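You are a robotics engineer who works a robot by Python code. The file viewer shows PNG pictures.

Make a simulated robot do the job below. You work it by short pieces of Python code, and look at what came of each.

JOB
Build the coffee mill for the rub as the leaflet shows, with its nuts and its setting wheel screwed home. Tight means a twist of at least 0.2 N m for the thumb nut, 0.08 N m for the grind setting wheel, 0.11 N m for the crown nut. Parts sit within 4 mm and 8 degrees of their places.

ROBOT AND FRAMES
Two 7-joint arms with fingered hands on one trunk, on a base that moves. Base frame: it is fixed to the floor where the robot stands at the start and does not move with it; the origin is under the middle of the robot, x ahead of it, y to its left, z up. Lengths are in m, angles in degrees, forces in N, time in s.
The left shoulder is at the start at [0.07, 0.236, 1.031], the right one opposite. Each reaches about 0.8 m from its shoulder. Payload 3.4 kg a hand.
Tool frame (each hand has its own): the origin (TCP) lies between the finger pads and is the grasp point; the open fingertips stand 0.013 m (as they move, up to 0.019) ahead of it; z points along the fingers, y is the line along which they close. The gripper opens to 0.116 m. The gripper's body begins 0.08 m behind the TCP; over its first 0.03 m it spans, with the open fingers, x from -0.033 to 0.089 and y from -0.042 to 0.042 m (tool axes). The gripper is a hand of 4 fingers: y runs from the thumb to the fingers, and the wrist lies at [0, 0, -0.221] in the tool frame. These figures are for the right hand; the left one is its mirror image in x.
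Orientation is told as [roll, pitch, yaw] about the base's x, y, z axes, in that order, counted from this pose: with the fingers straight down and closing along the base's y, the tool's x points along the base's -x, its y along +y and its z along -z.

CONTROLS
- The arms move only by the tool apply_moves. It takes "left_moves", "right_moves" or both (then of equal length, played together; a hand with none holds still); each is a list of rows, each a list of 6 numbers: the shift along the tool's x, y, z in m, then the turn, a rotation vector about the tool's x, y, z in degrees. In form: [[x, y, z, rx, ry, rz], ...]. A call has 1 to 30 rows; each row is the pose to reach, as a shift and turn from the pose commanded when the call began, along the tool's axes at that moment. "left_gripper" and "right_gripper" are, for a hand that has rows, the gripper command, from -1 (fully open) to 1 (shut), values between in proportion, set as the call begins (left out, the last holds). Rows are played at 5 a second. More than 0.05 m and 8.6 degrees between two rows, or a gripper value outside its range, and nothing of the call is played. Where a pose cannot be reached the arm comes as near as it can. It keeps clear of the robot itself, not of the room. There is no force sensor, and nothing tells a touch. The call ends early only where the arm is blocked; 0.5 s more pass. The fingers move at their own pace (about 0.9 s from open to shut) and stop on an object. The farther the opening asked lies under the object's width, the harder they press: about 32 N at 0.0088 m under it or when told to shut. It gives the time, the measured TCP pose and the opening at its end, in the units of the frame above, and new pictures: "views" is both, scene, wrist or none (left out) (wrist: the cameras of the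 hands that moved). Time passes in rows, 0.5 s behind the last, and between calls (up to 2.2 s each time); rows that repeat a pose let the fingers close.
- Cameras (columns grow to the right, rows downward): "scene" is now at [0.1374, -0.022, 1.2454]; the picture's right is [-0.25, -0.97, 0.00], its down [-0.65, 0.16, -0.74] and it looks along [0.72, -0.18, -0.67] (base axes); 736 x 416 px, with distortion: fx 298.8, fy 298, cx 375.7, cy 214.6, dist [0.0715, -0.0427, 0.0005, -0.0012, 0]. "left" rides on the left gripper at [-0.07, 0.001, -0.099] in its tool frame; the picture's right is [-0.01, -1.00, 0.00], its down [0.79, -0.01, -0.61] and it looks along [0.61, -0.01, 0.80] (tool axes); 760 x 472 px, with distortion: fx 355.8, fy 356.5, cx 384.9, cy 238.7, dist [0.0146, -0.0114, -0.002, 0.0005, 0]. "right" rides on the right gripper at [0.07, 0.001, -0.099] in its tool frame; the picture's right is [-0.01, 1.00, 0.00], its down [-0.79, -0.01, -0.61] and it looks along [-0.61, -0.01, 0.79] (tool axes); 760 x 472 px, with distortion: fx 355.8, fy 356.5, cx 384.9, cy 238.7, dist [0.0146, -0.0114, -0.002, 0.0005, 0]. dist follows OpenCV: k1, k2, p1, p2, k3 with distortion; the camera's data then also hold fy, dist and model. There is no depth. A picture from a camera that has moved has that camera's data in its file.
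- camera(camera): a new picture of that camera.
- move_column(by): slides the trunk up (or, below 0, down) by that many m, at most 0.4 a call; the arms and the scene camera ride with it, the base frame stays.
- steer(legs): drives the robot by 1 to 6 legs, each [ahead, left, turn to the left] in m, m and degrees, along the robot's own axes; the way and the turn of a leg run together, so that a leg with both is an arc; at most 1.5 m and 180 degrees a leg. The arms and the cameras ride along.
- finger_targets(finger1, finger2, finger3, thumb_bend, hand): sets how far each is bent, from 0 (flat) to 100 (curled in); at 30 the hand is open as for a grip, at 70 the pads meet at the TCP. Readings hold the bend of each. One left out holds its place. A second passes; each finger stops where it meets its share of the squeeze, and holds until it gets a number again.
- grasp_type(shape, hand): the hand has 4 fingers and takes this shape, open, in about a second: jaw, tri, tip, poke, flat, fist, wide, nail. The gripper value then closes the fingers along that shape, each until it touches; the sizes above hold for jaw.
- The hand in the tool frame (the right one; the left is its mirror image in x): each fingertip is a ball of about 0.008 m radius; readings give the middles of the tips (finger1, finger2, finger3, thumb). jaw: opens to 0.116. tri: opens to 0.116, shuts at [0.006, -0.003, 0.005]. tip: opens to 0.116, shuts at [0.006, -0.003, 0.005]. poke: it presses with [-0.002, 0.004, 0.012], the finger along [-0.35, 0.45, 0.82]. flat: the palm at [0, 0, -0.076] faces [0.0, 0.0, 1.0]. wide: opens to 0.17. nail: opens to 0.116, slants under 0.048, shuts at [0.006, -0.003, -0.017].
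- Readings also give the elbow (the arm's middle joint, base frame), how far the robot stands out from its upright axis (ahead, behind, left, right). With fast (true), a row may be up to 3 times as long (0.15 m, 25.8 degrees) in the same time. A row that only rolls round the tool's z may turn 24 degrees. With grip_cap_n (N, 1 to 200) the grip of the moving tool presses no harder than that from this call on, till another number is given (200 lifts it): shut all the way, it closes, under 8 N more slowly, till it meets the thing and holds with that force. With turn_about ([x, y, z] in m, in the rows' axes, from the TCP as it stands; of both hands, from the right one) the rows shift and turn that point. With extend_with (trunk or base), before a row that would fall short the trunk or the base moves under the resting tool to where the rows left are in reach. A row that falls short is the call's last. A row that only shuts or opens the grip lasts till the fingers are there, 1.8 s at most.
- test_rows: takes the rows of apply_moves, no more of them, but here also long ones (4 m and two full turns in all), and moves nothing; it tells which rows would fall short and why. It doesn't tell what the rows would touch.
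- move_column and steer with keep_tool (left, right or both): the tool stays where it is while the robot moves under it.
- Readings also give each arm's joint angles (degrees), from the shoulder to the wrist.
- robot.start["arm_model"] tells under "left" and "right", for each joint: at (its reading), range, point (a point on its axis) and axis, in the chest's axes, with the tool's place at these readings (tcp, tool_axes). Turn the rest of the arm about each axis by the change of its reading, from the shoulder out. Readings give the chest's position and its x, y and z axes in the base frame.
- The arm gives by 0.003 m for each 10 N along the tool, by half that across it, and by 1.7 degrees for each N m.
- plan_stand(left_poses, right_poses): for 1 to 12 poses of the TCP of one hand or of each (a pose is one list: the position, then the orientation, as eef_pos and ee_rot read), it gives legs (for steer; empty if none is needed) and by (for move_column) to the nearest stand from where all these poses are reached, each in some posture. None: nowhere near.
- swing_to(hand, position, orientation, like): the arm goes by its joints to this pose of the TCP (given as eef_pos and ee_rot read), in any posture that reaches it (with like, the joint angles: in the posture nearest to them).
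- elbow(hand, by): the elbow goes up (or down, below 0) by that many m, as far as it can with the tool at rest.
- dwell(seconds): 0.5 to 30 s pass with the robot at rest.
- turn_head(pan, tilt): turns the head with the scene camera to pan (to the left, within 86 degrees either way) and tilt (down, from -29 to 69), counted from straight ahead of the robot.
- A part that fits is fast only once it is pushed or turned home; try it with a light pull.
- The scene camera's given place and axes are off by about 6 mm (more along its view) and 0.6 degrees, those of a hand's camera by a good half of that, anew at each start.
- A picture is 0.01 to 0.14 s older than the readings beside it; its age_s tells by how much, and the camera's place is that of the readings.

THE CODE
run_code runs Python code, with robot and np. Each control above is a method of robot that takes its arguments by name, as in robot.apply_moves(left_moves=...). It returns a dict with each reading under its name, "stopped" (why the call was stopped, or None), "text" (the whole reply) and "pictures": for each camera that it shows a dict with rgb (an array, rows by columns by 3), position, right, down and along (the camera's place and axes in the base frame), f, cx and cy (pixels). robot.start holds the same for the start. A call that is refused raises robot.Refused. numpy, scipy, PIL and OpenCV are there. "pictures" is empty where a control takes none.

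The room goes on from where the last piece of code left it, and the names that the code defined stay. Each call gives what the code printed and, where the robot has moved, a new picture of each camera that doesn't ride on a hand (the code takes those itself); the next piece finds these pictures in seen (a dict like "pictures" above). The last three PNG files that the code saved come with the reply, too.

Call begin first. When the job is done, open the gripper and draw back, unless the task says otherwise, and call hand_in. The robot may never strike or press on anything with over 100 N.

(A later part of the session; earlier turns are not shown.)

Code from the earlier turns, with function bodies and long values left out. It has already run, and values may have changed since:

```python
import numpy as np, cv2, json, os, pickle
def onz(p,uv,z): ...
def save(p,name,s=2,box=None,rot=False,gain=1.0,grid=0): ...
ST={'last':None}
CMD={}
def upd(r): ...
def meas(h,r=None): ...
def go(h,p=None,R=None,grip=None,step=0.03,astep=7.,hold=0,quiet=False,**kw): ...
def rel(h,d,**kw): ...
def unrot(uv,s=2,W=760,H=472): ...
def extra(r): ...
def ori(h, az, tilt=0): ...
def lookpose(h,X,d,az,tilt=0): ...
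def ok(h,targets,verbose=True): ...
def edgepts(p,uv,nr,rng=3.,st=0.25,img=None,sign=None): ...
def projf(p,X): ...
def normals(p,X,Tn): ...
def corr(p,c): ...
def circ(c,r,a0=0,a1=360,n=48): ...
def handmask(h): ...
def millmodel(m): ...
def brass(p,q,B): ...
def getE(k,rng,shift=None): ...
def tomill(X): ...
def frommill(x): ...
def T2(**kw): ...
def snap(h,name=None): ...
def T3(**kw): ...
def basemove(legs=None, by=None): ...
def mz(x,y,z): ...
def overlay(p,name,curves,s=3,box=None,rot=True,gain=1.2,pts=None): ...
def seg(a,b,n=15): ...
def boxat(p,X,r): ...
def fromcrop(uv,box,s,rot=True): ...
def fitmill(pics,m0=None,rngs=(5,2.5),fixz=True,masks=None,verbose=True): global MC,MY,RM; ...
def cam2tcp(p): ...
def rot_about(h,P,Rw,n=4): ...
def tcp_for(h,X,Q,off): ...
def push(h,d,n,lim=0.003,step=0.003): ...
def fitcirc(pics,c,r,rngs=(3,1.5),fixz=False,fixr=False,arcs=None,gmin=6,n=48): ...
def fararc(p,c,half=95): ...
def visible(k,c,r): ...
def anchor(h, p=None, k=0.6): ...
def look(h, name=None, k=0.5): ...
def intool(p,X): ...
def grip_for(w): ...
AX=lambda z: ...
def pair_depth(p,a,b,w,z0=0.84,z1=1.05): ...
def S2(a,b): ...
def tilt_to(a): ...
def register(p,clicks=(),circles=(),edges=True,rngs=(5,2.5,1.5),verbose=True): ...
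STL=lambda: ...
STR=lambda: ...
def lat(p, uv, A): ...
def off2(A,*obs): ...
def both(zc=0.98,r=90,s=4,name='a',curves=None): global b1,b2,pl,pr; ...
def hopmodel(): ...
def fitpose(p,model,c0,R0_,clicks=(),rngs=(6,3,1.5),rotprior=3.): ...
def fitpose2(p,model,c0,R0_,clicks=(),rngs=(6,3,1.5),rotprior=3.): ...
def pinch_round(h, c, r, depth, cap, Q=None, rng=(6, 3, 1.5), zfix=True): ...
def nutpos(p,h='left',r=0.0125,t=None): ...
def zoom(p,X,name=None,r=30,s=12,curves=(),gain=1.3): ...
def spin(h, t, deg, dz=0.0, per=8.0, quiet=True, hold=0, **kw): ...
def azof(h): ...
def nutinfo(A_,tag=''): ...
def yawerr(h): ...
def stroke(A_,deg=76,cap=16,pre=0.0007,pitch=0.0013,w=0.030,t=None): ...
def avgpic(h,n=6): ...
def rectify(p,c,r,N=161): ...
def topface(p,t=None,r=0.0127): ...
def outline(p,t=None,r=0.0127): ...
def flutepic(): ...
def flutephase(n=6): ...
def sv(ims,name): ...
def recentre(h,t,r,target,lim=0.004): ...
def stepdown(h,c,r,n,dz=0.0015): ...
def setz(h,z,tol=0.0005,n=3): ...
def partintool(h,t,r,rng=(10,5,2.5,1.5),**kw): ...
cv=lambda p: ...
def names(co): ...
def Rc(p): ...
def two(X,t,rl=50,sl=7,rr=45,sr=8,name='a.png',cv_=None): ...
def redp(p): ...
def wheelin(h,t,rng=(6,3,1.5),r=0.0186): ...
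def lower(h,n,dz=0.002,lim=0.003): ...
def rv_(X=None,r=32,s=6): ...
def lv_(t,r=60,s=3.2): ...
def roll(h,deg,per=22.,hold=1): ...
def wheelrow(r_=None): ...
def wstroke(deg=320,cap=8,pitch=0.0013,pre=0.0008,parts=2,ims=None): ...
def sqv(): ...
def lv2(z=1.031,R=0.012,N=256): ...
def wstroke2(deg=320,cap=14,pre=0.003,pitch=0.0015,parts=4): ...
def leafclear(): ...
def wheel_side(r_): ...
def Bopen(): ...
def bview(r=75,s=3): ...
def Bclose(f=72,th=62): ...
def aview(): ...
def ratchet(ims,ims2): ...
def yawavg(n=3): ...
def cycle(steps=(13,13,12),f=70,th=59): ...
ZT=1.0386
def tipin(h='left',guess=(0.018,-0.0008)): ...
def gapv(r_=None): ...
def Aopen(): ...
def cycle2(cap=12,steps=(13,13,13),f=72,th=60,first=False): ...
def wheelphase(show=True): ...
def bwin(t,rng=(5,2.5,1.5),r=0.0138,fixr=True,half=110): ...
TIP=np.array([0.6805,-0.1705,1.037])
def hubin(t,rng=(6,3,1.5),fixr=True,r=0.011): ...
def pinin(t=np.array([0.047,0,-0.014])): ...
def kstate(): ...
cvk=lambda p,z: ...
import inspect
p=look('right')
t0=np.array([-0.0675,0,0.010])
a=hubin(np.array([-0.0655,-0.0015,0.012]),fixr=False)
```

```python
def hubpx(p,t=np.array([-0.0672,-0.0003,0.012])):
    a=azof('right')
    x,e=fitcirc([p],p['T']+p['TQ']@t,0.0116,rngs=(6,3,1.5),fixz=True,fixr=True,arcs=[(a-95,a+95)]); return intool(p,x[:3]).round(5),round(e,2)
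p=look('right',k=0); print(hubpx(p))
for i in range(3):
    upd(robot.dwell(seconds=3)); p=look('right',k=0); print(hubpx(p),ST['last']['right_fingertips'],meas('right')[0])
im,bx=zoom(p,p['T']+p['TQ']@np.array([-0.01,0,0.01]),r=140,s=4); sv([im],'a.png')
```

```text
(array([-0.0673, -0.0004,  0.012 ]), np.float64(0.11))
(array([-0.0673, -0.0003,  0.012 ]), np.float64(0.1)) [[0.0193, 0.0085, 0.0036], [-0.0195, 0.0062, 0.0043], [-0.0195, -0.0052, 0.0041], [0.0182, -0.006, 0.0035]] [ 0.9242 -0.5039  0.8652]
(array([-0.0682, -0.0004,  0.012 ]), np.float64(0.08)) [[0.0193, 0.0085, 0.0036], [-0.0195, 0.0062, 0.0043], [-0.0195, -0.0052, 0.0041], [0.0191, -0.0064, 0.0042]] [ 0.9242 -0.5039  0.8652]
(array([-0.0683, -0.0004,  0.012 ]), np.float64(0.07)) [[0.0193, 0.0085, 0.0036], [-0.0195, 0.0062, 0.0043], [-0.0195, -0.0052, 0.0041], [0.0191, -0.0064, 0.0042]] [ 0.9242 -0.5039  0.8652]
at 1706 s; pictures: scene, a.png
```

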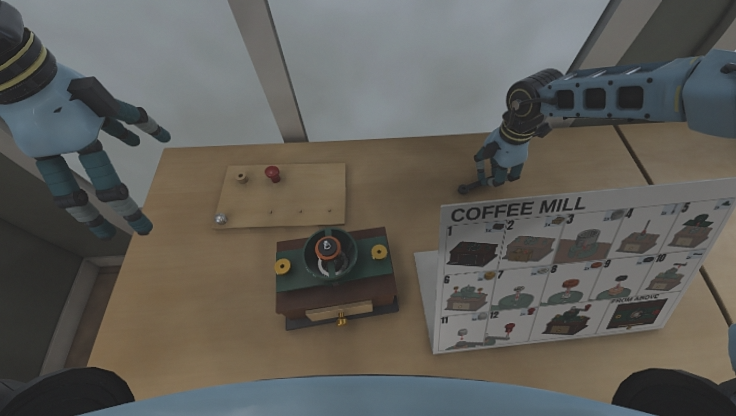

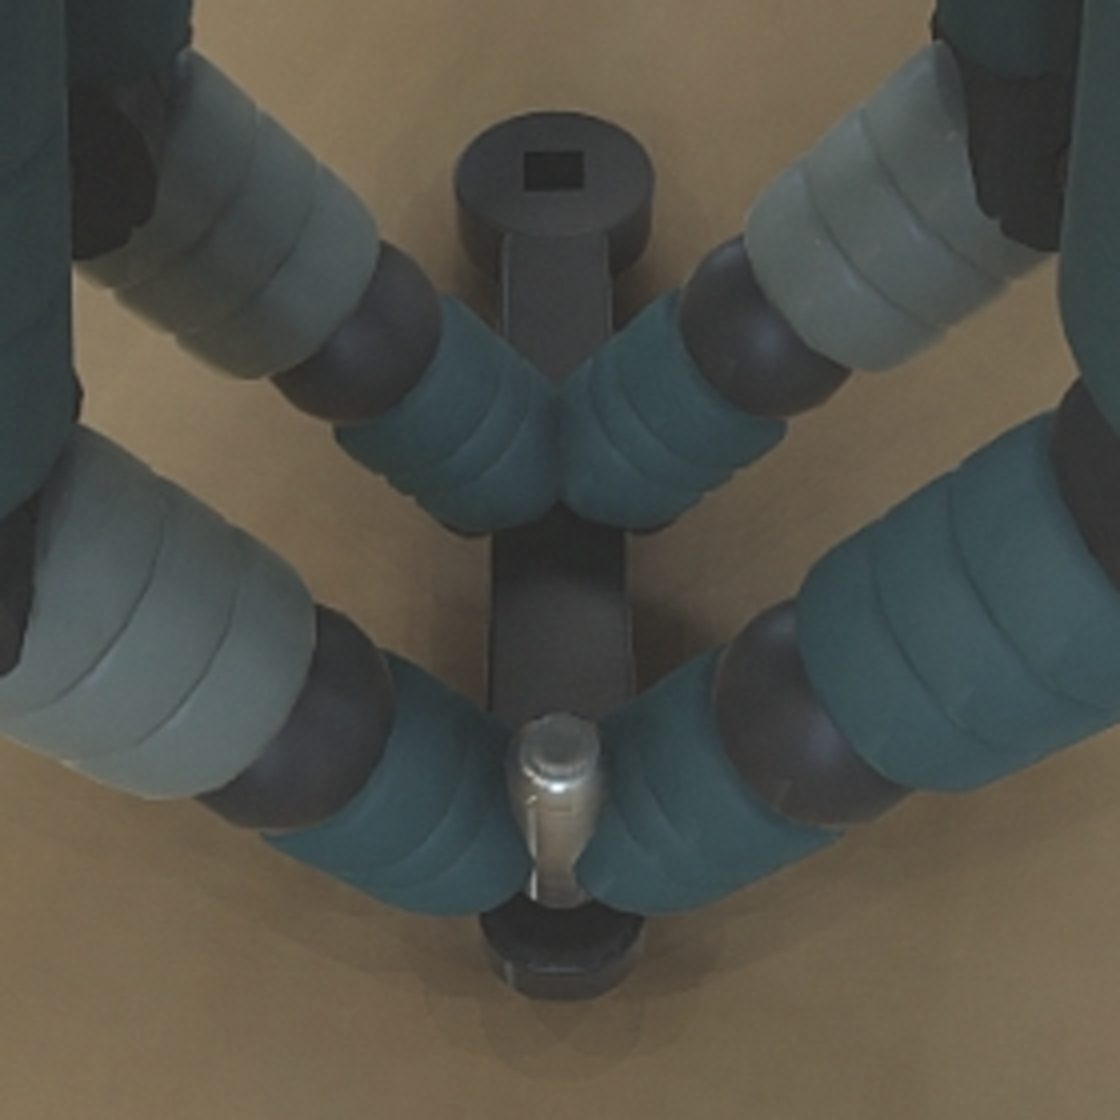

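```python
rel('right',[0,0,0.005],hold=1)
p=look('right',k=0); print(hubpx(p))
rel('right',[0,0,0.005],hold=1)
p=look('right',k=0); print(hubpx(p),ST['last']['right_fingertips'])
rel('right',[0,0.02,0],hold=1,step=0.02)
rel('right',[0,-0.01,0],hold=1,step=0.02)
p=look('right',k=0); print(hubpx(p),ST['last']['right_fingertips'])
im,bx=zoom(p,p['T']+p['TQ']@np.array([-0.01,0,0.01]),r=140,s=4); sv([im],'a.png'); leafclear()
```

```text
t=1706.5 right pos=[ 0.9248 -0.5038  0.8696] rot=[0.1, 0.2, 113.3] err_mm=[ 0.1  0.5 -0.9] erot=[-0.2  0.   0.4] w=0.0011 bend=[70.0, 71.0, 71.0, 71.0] J=[99.9, 33.6, -135.9, 75.3, -68.4, 54.4, 8.2] stop=None
(array([-0.0684, -0.0003,  0.012 ]), np.float64(0.11))
t=1707.1 right pos=[ 0.9263 -0.5046  0.8749] rot=[0.1, 0.2, 113.3] err_mm=[ 1.6 -0.3 -0.6] erot=[-0.2  0.   0.4] w=0.0011 bend=[70.0, 71.0, 71.0, 71.0] J=[99.9, 34.7, -134.0, 76.0, -69.9, 55.9, 8.8] stop=None
(array([-0.0683, -0.0003,  0.012 ]), np.float64(0.08)) [[0.0193, 0.0085, 0.0036], [-0.0195, 0.0062, 0.0043], [-0.0195, -0.0052, 0.0041], [0.0191, -0.0064, 0.0042]]
t=1707.9 right pos=[ 0.9259 -0.4827  0.8754] rot=[0.2, 0.3, 113.3] err_mm=[ 1.2  1.6 -0.1] erot=[-0.4  0.1  0.4] w=0.0011 bend=[70.0, 71.0, 71.0, 71.0] J=[97.9, 33.0, -131.0, 75.8, -72.2, 57.0, 11.9] stop=None
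t=1708.6 right pos=[ 0.9253 -0.4934  0.8749] rot=[0.1, 0.1, 113.3] err_mm=[ 0.6  0.9 -0.6] erot=[-0.1  0.1  0.4] w=0.0011 bend=[70.0, 71.0, 71.0, 71.0] J=[95.4, 35.3, -127.6, 75.1, -75.1, 58.4, 11.0] stop=None
(array([-0.0685, -0.0003,  0.012 ]), np.float64(0.08)) [[0.0193, 0.0085, 0.0036], [-0.0193, 0.0059, 0.0032], [-0.0195, -0.0052, 0.0041], [0.0191, -0.0064, 0.0042]]
elbow [ 0.6949 -0.6163  1.2509] clear [0.153, 0.101, 0.201]
at 1709 s; pictures: scene, a.png
```

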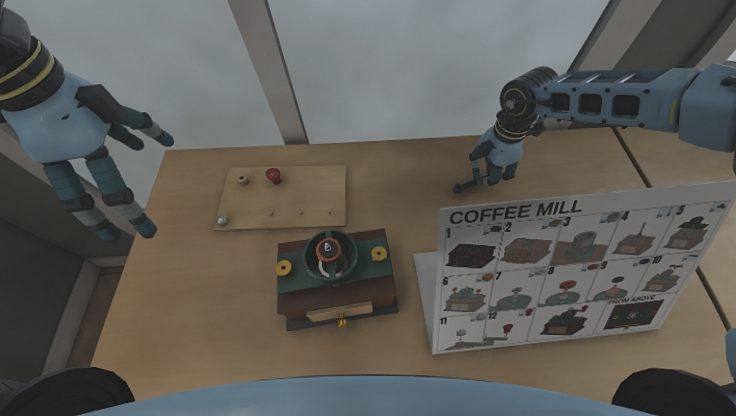

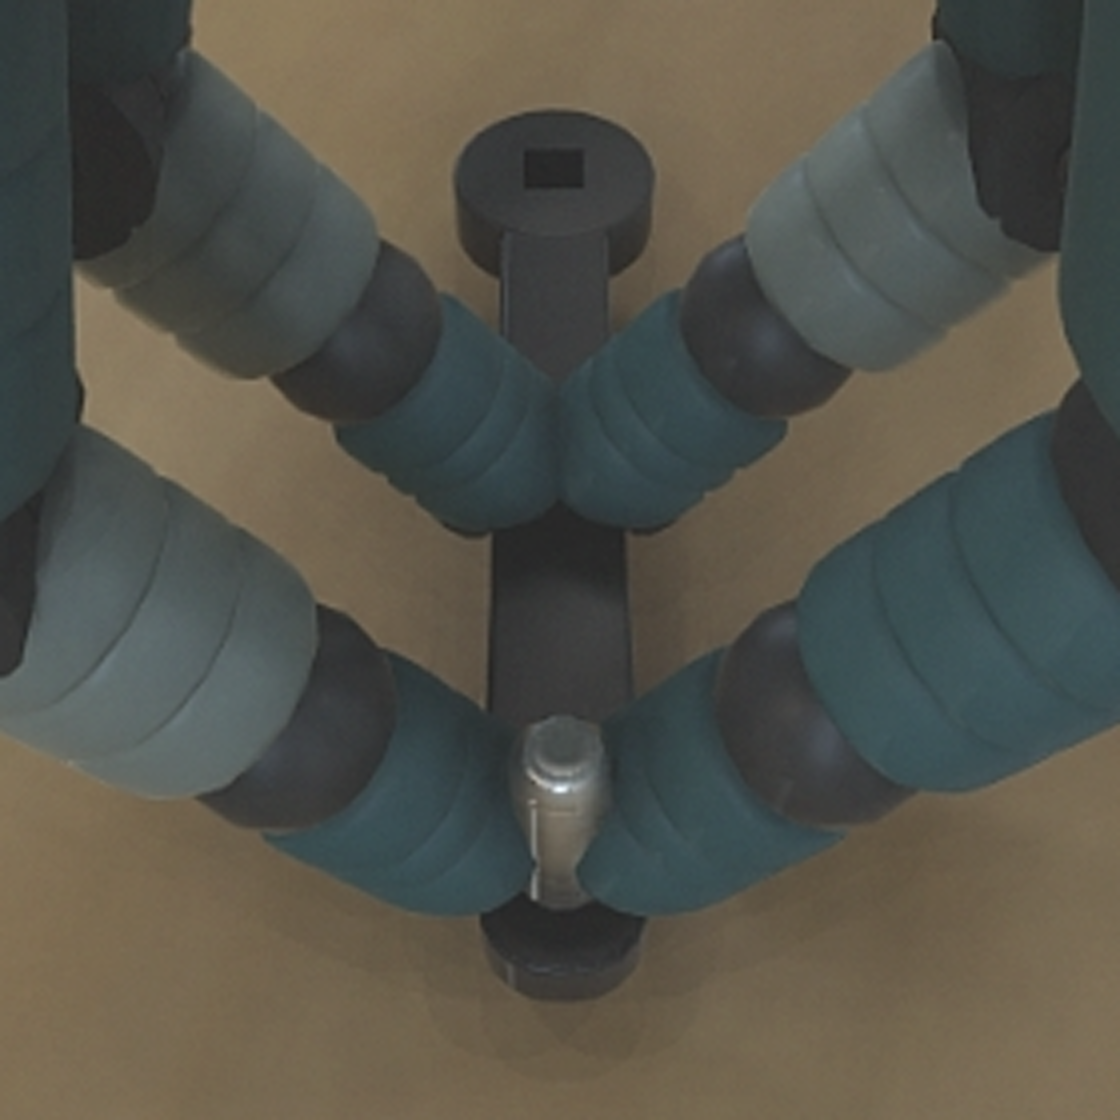

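```python
upd(robot.elbow(hand='right',by=0.04)); leafclear()
for P in [(0.925,-0.48,0.92),(0.925,-0.46,0.98),(0.92,-0.44,1.05),(0.92,-0.43,1.10)]:
    go('right',np.array(P),step=0.012,hold=1); leafclear()
    p=look('right',k=0); print(hubpx(p))
save(p,'r.png')
```

```text
elbow [ 0.6988 -0.5949  1.2809] clear [0.181, 0.117, 0.202]
t=1711.1 right pos=[ 0.9253 -0.4784  0.9191] rot=[0.1, 0.2, 113.3] err_mm=[ 0.3  1.6 -0.9] erot=[-0.2  0.   0.4] w=0.0014 bend=[70.0, 71.0, 71.0, 72.0] J=[106.2, 32.1, -136.1, 79.4, -66.4, 57.7, 11.6] stop=None
elbow [ 0.694  -0.6067  1.2937] clear [0.194, 0.138, 0.203]
(array([-0.0675, -0.0001,  0.012 ]), np.float64(0.12))
t=1712.8 right pos=[ 0.9267 -0.4594  0.9793] rot=[0.1, 0.2, 113.2] err_mm=[ 1.7  0.6 -0.7] erot=[-0.2  0.   0.3] w=0.0015 bend=[70.0, 71.0, 71.0, 72.0] J=[106.7, 36.2, -123.2, 82.4, -72.7, 69.8, 16.0] stop=None
elbow [ 0.6833 -0.6209  1.2981] clear [0.202, 0.163, 0.206]
(array([-0.0673, -0.0001,  0.012 ]), np.float64(0.09))
t=1714.8 right pos=[ 0.9174 -0.4383  1.0502] rot=[0.1, 0.2, 113.3] err_mm=[-2.6  1.7  0.2] erot=[-0.2  0.   0.4] w=0.0012 bend=[70.0, 71.0, 71.0, 72.0] J=[113.6, 36.1, -119.3, 85.0, -69.6, 77.7, 18.7] stop=None
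elbow [ 0.6737 -0.6197  1.3273] clear [0.231, 0.205, 0.2]
(array([-0.0674, -0.0002,  0.012 ]), np.float64(0.11))
t=1716.4 right pos=[ 0.9197 -0.4289  1.0998] rot=[0.1, 0.2, 113.3] err_mm=[-0.3  1.1 -0.2] erot=[-0.2  0.   0.4] w=0.0012 bend=[70.0, 71.0, 71.0, 72.0] J=[117.1, 34.4, -116.2, 82.5, -66.7, 83.7, 18.5] stop=None
elbow [ 0.6726 -0.6129  1.3431] clear [0.244, 0.233, 0.203]
(array([-0.0675,  0.    ,  0.012 ]), np.float64(0.2))
at 1716 s; pictures: scene, r.png
```

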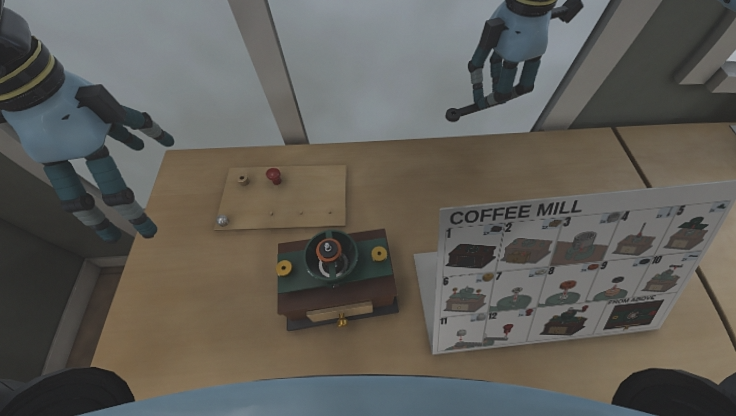

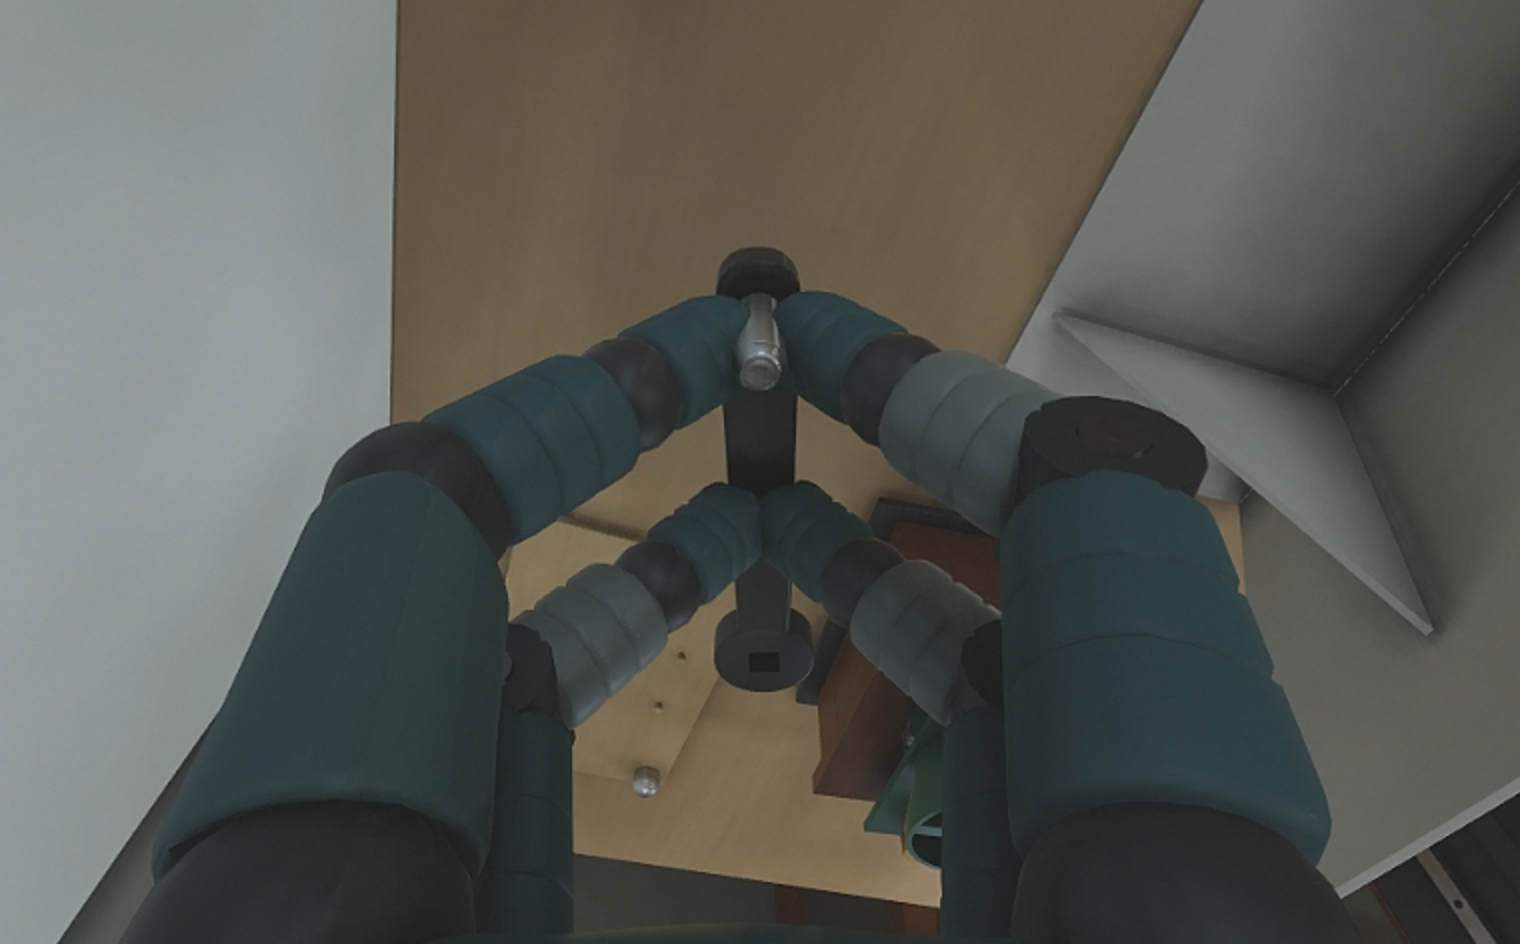

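```python
print(TIP,ZT,CMD['left'][0],azof('left'),ST['last']['left_joint angles'])
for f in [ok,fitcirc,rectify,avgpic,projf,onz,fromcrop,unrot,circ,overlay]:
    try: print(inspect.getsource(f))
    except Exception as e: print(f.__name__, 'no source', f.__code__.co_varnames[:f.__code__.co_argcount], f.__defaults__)
XS=np.array([TIP[0],TIP[1],1.030])
OL=lookpose('left',XS,0.185,-146,-40); print(OL)
print(ok('left',OL[0],OL[1]))
```

```text
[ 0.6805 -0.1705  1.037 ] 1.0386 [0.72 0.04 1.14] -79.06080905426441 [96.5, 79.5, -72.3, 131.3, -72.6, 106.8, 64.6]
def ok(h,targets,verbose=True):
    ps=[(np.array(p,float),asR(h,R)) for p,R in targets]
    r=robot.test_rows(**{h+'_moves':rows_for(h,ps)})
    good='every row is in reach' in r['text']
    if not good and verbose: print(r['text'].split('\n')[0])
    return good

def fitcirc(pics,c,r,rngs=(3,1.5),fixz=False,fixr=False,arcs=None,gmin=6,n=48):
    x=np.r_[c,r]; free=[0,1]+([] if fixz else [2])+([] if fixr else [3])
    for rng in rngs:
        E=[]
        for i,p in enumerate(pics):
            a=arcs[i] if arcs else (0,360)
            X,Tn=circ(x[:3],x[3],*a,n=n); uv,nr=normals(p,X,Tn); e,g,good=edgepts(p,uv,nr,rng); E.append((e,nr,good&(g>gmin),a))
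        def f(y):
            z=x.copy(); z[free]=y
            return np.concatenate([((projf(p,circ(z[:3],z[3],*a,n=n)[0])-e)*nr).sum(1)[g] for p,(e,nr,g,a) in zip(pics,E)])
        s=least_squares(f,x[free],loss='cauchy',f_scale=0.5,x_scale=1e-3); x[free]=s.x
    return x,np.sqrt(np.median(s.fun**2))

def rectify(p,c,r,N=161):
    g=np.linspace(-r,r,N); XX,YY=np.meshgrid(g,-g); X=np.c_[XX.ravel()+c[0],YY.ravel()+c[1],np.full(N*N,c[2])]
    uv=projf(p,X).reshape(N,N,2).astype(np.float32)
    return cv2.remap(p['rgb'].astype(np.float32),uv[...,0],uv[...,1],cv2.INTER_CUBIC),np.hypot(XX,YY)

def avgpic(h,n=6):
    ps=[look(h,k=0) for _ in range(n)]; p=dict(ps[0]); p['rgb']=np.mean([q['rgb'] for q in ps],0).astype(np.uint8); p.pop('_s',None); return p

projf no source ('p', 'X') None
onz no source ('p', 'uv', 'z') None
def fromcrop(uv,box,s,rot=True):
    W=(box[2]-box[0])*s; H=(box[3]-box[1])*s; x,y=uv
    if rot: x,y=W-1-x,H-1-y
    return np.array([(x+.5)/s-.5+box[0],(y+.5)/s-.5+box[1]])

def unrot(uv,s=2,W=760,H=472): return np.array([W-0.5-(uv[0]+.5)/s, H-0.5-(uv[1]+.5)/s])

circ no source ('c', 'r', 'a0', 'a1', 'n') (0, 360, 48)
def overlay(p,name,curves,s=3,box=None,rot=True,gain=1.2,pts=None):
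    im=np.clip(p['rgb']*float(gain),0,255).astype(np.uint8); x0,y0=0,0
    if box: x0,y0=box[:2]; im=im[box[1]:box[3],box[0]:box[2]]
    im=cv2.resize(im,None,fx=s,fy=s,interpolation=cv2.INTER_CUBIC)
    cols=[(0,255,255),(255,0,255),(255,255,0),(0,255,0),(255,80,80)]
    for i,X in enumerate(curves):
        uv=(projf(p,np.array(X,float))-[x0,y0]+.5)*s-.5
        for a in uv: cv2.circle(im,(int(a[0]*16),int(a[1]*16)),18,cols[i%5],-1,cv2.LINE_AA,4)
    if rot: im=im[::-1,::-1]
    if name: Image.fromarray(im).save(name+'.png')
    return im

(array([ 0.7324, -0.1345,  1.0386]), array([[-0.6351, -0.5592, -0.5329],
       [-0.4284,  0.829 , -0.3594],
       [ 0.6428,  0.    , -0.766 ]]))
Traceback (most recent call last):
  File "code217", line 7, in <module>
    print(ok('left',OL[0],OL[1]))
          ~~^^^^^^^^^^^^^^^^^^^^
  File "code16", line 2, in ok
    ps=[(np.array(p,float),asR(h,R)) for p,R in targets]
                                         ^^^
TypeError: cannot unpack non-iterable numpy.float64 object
at 1716 s; pictures: none, as the robot has not moved
```

```python
OL=lookpose('left',XS,0.21,-146,-40); print(OL[0])
mid=(np.array([0.75,-0.02,1.14]),ori('left',-120,-15))
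print(ok('left',[mid,(OL[0]+[0,0.01,0.05],OL[1]),OL]))
```

```text
[ 0.7524 -0.1207  1.0439]
True
at 1716 s; pictures: scene
```

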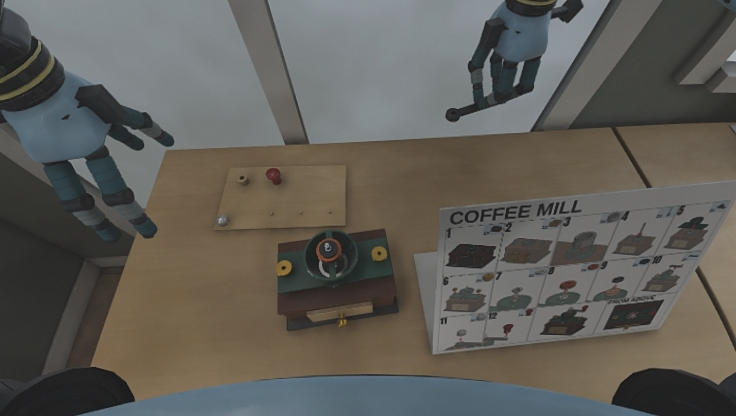

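```python
go('left',mid[0],mid[1],grip=grip_for(0.045))
go('left',OL[0]+[0,0.01,0.05],OL[1],step=0.02)
go('left',OL[0],OL[1],step=0.015,hold=1)
pL=avgpic('left',4); save(pL,'l.png',rot=True)
im,bx=zoom(pL,XS,r=40,s=12,gain=1.5); sv([im],'a.png'); print(bx, ST['last']['left_elbow'])
```

```text
t=1718.4 left pos=[ 0.7497 -0.0205  1.1396] rot=[-0.4, 14.9, 60.2] err_mm=[-0.3 -0.5 -0.4] erot=[-0.1 -0.4  0.3] w=0.0429 bend=[55.0, 55.0, 55.0, 55.0] J=[90.7, 69.1, -70.2, 119.9, -65.5, 101.0, 26.0] stop=None
t=1720.4 left pos=[ 0.7533 -0.1125  1.0941] rot=[-0.3, 39.9, 34.2] err_mm=[ 0.9 -1.8  0.2] erot=[-0.1 -0.2  0.4] w=0.0433 bend=[55.0, 55.0, 55.0, 55.0] J=[79.1, 48.5, -73.2, 100.4, -55.3, 100.6, 2.0] stop=None
t=1721.9 left pos=[ 0.754  -0.1228  1.0439] rot=[-0.3, 39.8, 34.4] err_mm=[ 1.6 -2.1 -0. ] erot=[-0.1 -0.3  0.6] w=0.0433 bend=[55.0, 55.0, 55.0, 55.0] J=[75.2, 47.0, -77.1, 99.4, -59.8, 95.5, -1.5] stop=None
(347, 199, 427, 279) [0.6525, 0.1756, 1.2029]
at 1722 s; pictures: scene, l.png, a.png
```

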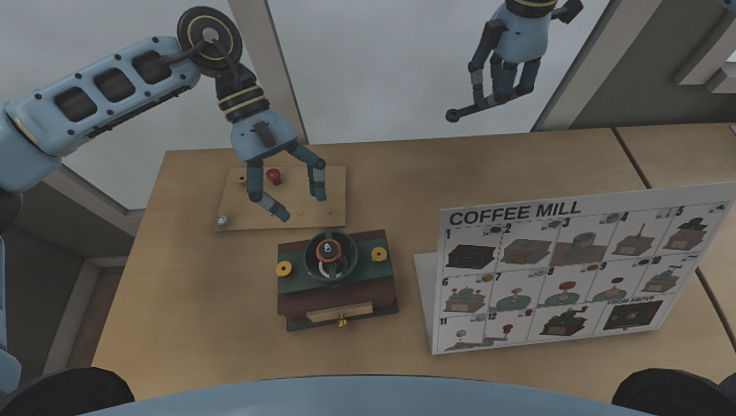

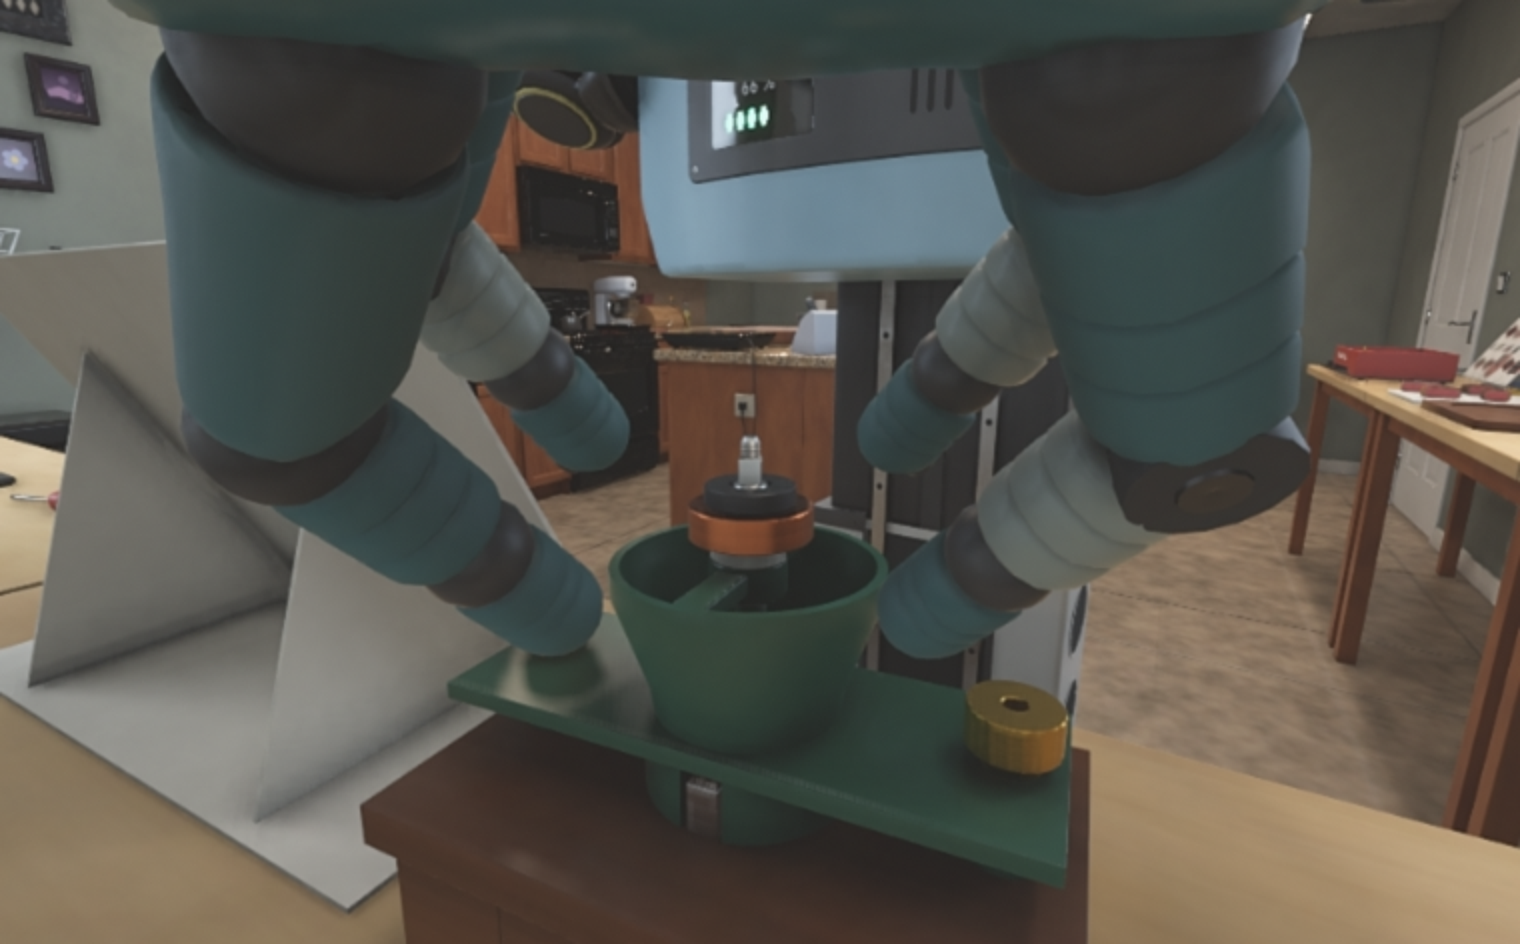

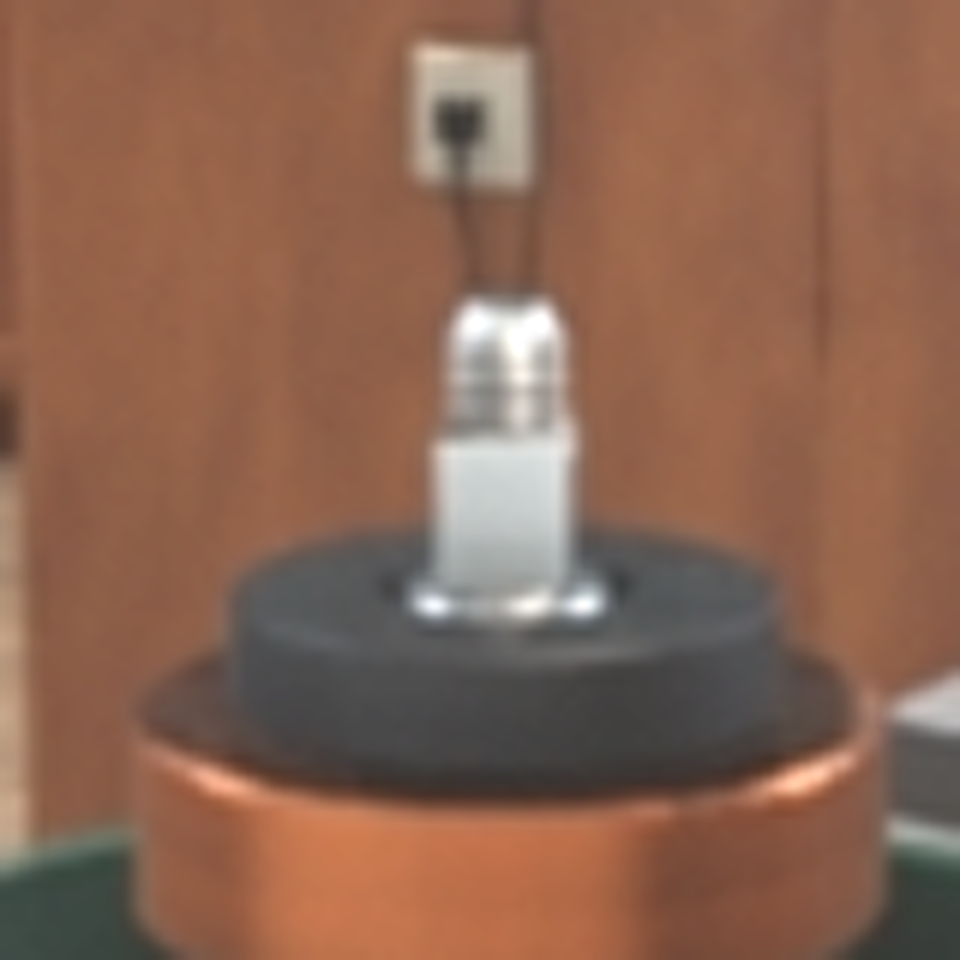

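```python
O2=lookpose('left',XS,0.165,-105,-25); print(O2[0])
print(ok('left',[(O2[0]+[0,0.01,0.02],O2[1]),O2]))
go('left',O2[0]+[0.02,0.02,0.015],O2[1],step=0.015)
go('left',O2[0],O2[1],step=0.015,hold=1)
pL2=avgpic('left',5)
im,bx=zoom(pL2,XS,r=30,s=16,gain=1.3); sv([im],'a.png'); print(bx, ST['last']['left_elbow'], pL2['position'])
```

```text
[ 0.6905 -0.1307  1.0455]
True
t=1724.0 left pos=[ 0.7112 -0.1121  1.0605] rot=[-0.4, 25.1, 75.3] err_mm=[ 0.7 -1.4  0. ] erot=[-0.2 -0.3  0.5] w=0.0433 bend=[55.0, 55.0, 55.0, 55.0] J=[78.4, 68.8, -75.3, 134.0, -74.3, 76.3, 48.7] stop=None
t=1725.0 left pos=[ 0.6913 -0.1316  1.0435] rot=[-0.4, 25.1, 75.3] err_mm=[ 0.8 -0.9 -2. ] erot=[-0.2 -0.3  0.5] w=0.0433 bend=[55.0, 55.0, 55.0, 55.0] J=[76.7, 66.8, -77.0, 138.2, -78.9, 73.5, 54.4] stop=None
(358, 209, 418, 269) [0.5842, 0.232, 1.2257] [ 0.7148 -0.0275  1.1058]
at 1725 s; pictures: scene, a.png
```

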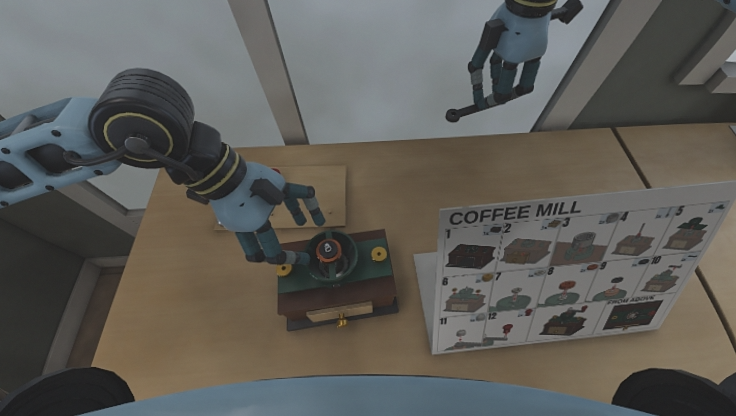

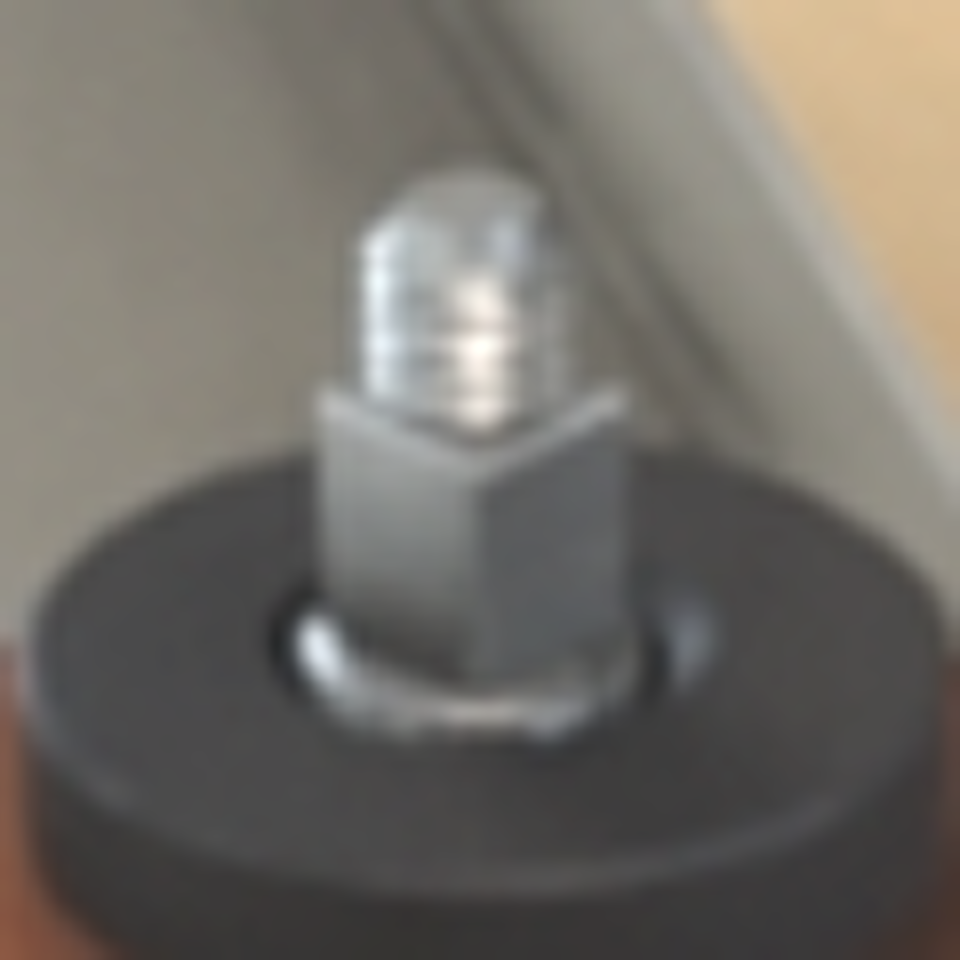

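```python
go('left',O2[0]+[0.03,0.02,0.015],O2[1],step=0.015,quiet=True)
go('left',OL[0],OL[1],step=0.015,hold=1)
hub_t=np.array([-0.0675,0.0,0.011])
Qi=ori('right',123.8,0)
Pi=tcp_for('right',np.array([TIP[0],TIP[1],1.037+0.008+0.025]),Qi,hub_t); print(Pi)
way=[(np.array([0.89,-0.32,1.11]),ori('right',118,0)),(np.array([0.80,-0.26,1.10]),Qi),(Pi+[0.012,-0.018,0.005],Qi)]
print(ok('right',way+[(Pi-[0,0,0.045],Qi)]))
go('right',way[0][0],way[0][1],step=0.012,hold=1); leafclear()
p=look('right',k=0); print(hubpx(p))
```

```text
t=1728.5 left pos=[ 0.7533 -0.1234  1.0435] rot=[-0.2, 39.9, 34.1] err_mm=[ 0.9 -2.7 -0.4] erot=[-0.1 -0.2  0.2] w=0.0433 bend=[55.0, 55.0, 55.0, 55.0] J=[74.2, 46.9, -76.5, 99.5, -60.5, 95.7, -1.8] stop=None
[ 0.718  -0.2266  1.081 ]
True
t=1731.1 right pos=[ 0.8893 -0.3183  1.1097] rot=[0.1, -0.3, 118.0] err_mm=[-0.7  1.7 -0.3] erot=[0.2 0.2 0. ] w=0.0014 bend=[70.0, 71.0, 71.0, 71.0] J=[116.2, 22.1, -111.0, 84.1, -64.6, 82.8, 28.1] stop=None
elbow [ 0.6963 -0.5556  1.3592] clear [0.245, 0.249, 0.186]
(array([-0.0679, -0.0003,  0.012 ]), np.float64(0.1))
at 1731 s; pictures: scene
```

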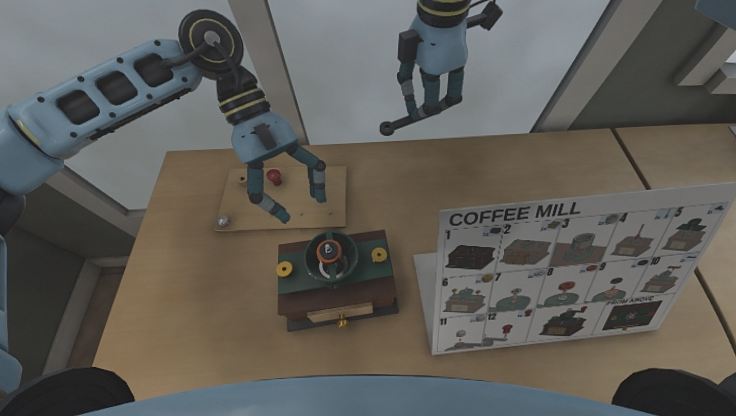

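```python
go('right',np.array([0.80,-0.28,1.11]),Qi,step=0.012,quiet=True); leafclear()
go('right',np.array([0.745,-0.255,1.095]),Qi,step=0.01,hold=1); leafclear()
pL=look('left',k=0); save(pL,'l.png',rot=True)
pR=look('right',k=0); save(pR,'r.png',rot=True,gain=1.3)
```

```text
elbow [ 0.6834 -0.5609  1.378 ] clear [0.261, 0.247, 0.109]
t=1735.3 right pos=[ 0.7445 -0.2541  1.0948] rot=[-0.1, -0.1, 123.9] err_mm=[-0.5  0.9 -0.2] erot=[ 0.1 -0.   0.1] w=0.0007 bend=[70.0, 71.0, 71.0, 71.0] J=[121.8, 20.2, -107.4, 112.2, -63.8, 74.7, 50.1] stop=None
elbow [ 0.6855 -0.5473  1.3867] clear [0.264, 0.226, 0.085]
at 1735 s; pictures: scene, l.png, r.png
```

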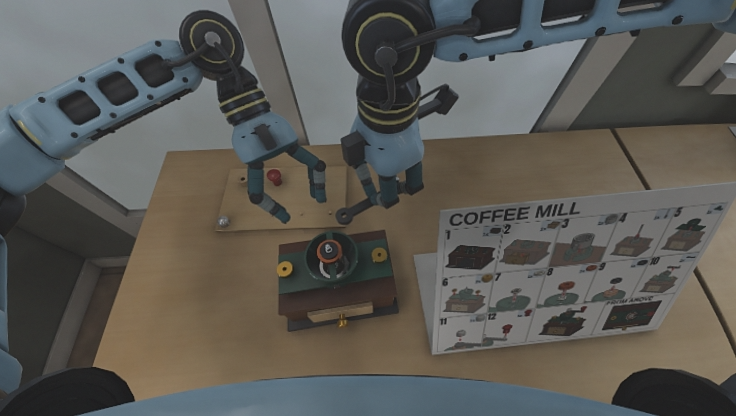

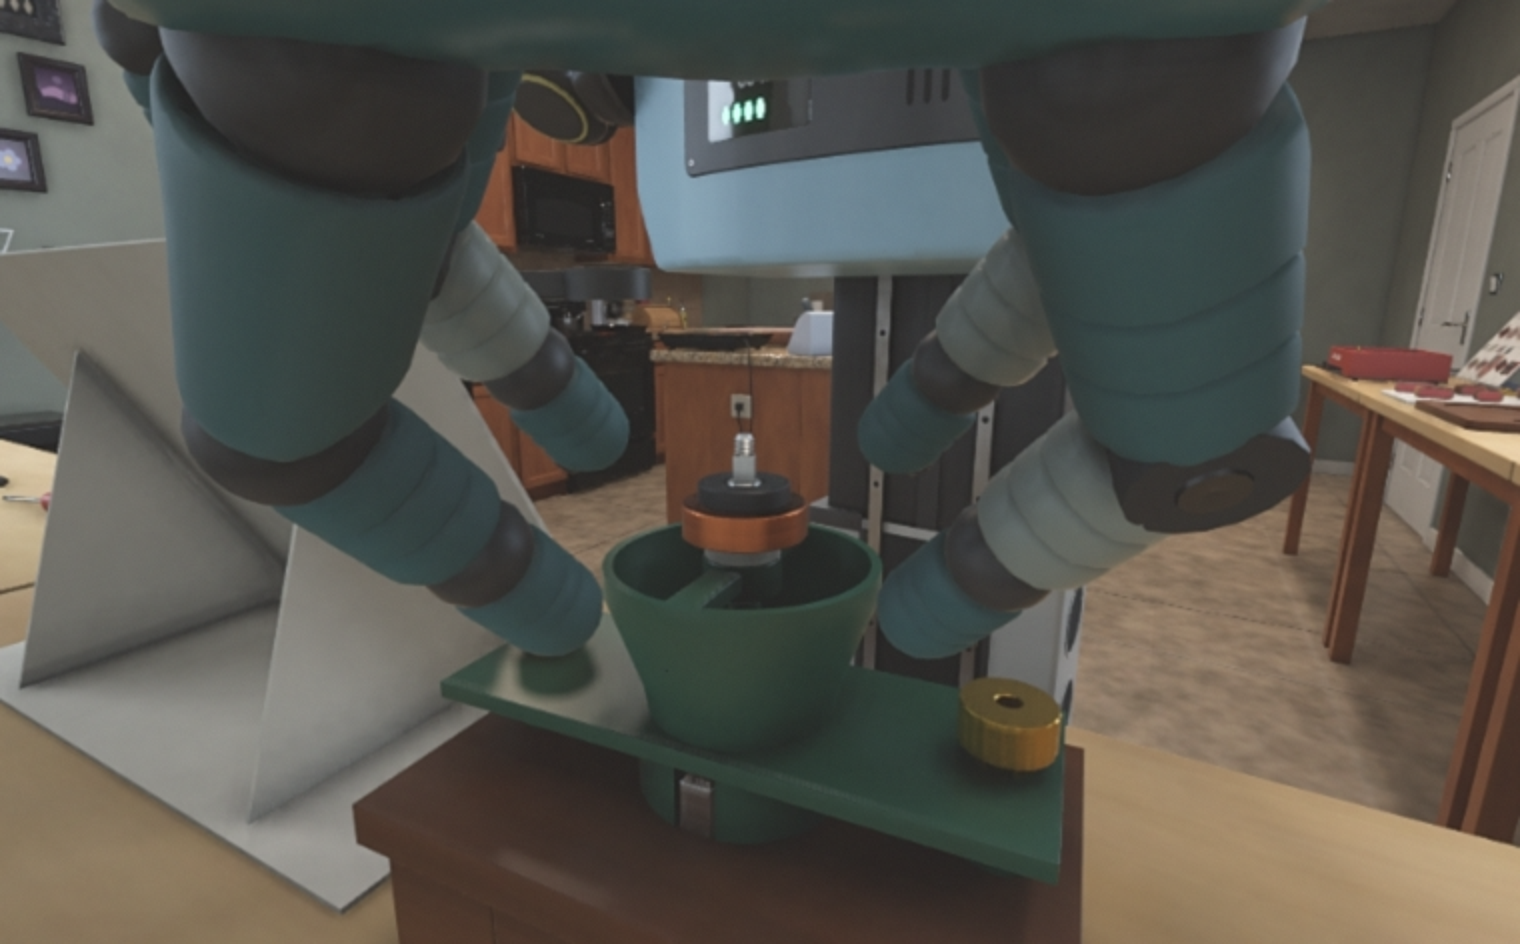

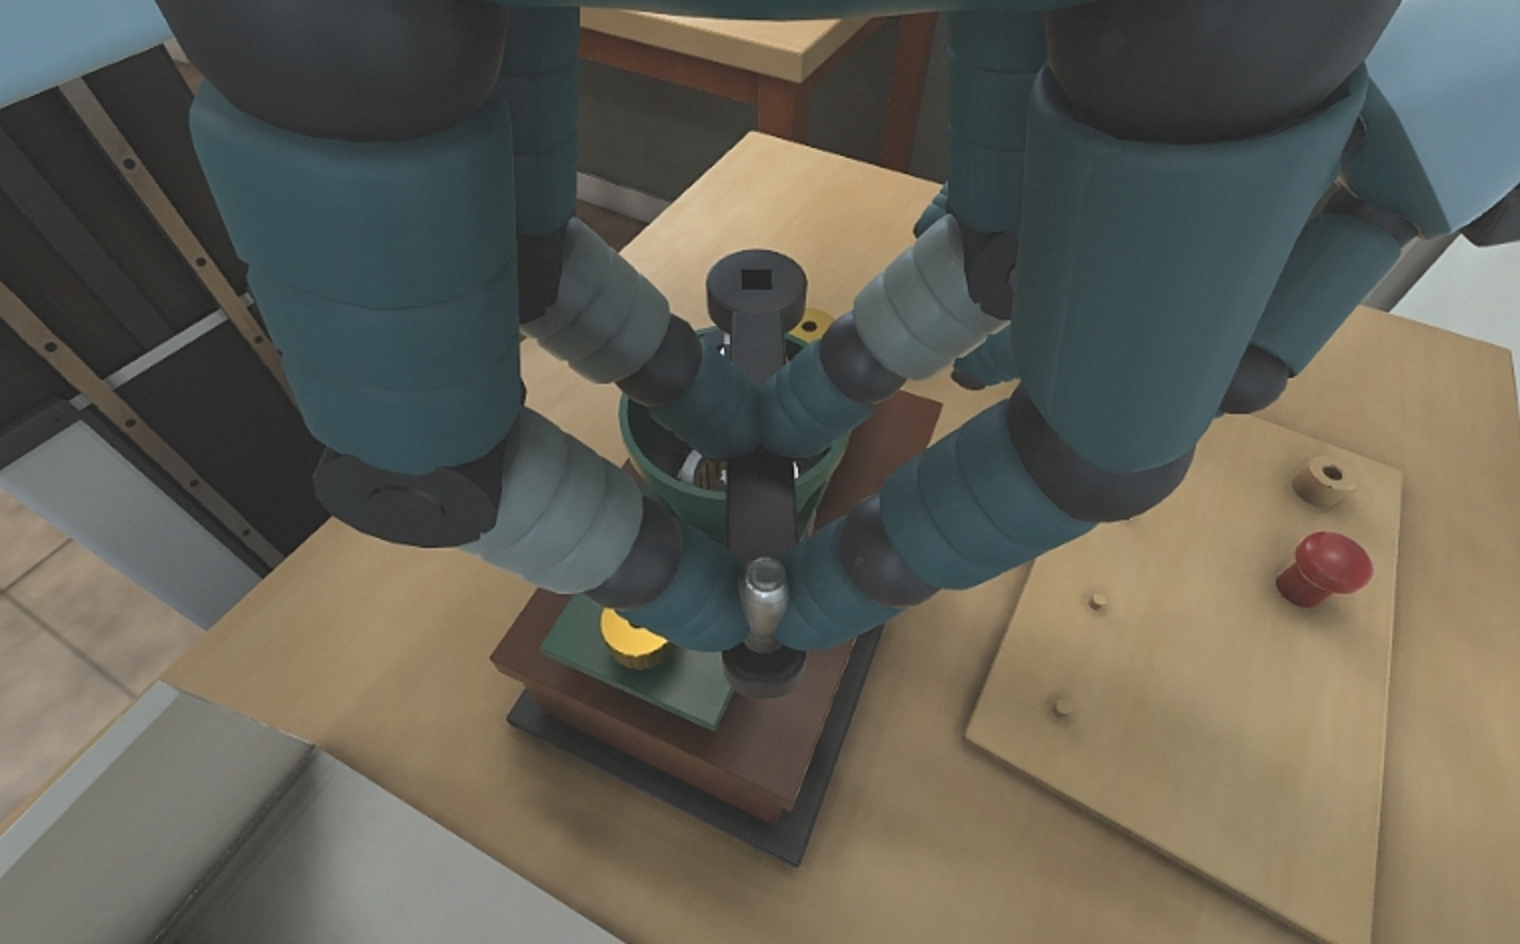

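```python
go('right',Pi,Qi,step=0.01,quiet=True)
go('right',Pi-[0,0,0.013],Qi,step=0.005,hold=2); leafclear()
def both(name='a.png',rl=50,sl=9,rr=60,sr=7.5):
    pL=avgpic('left',3); pR=avgpic('right',3)
    im,bx=zoom(pL,XS+[0,0,0.008],r=rl,s=sl,gain=1.6)
    im2,bx2=zoom(pR,pR['T']+pR['TQ']@(hub_t+[0.01,0,0.01]),r=rr,s=int(round(sr)),gain=1.6)
    sv([im,im2],name); return pL,pR,bx,bx2
pL,pR,bx,bx2=both(); print(bx,bx2)
```

```text
t=1737.9 right pos=[ 0.7169 -0.2254  1.0682] rot=[0.0, -0.1, 123.9] err_mm=[-1.1  1.2  0.2] erot=[0.1 0.1 0.1] w=0.0009 bend=[70.0, 71.0, 71.0, 71.0] J=[121.1, 13.6, -108.7, 113.6, -65.0, 69.6, 56.7] stop=None
elbow [ 0.6937 -0.5173  1.3827] clear [0.258, 0.208, 0.104]
(337, 202, 437, 302) (321, 241, 441, 361)
at 1738 s; pictures: scene, a.png
```

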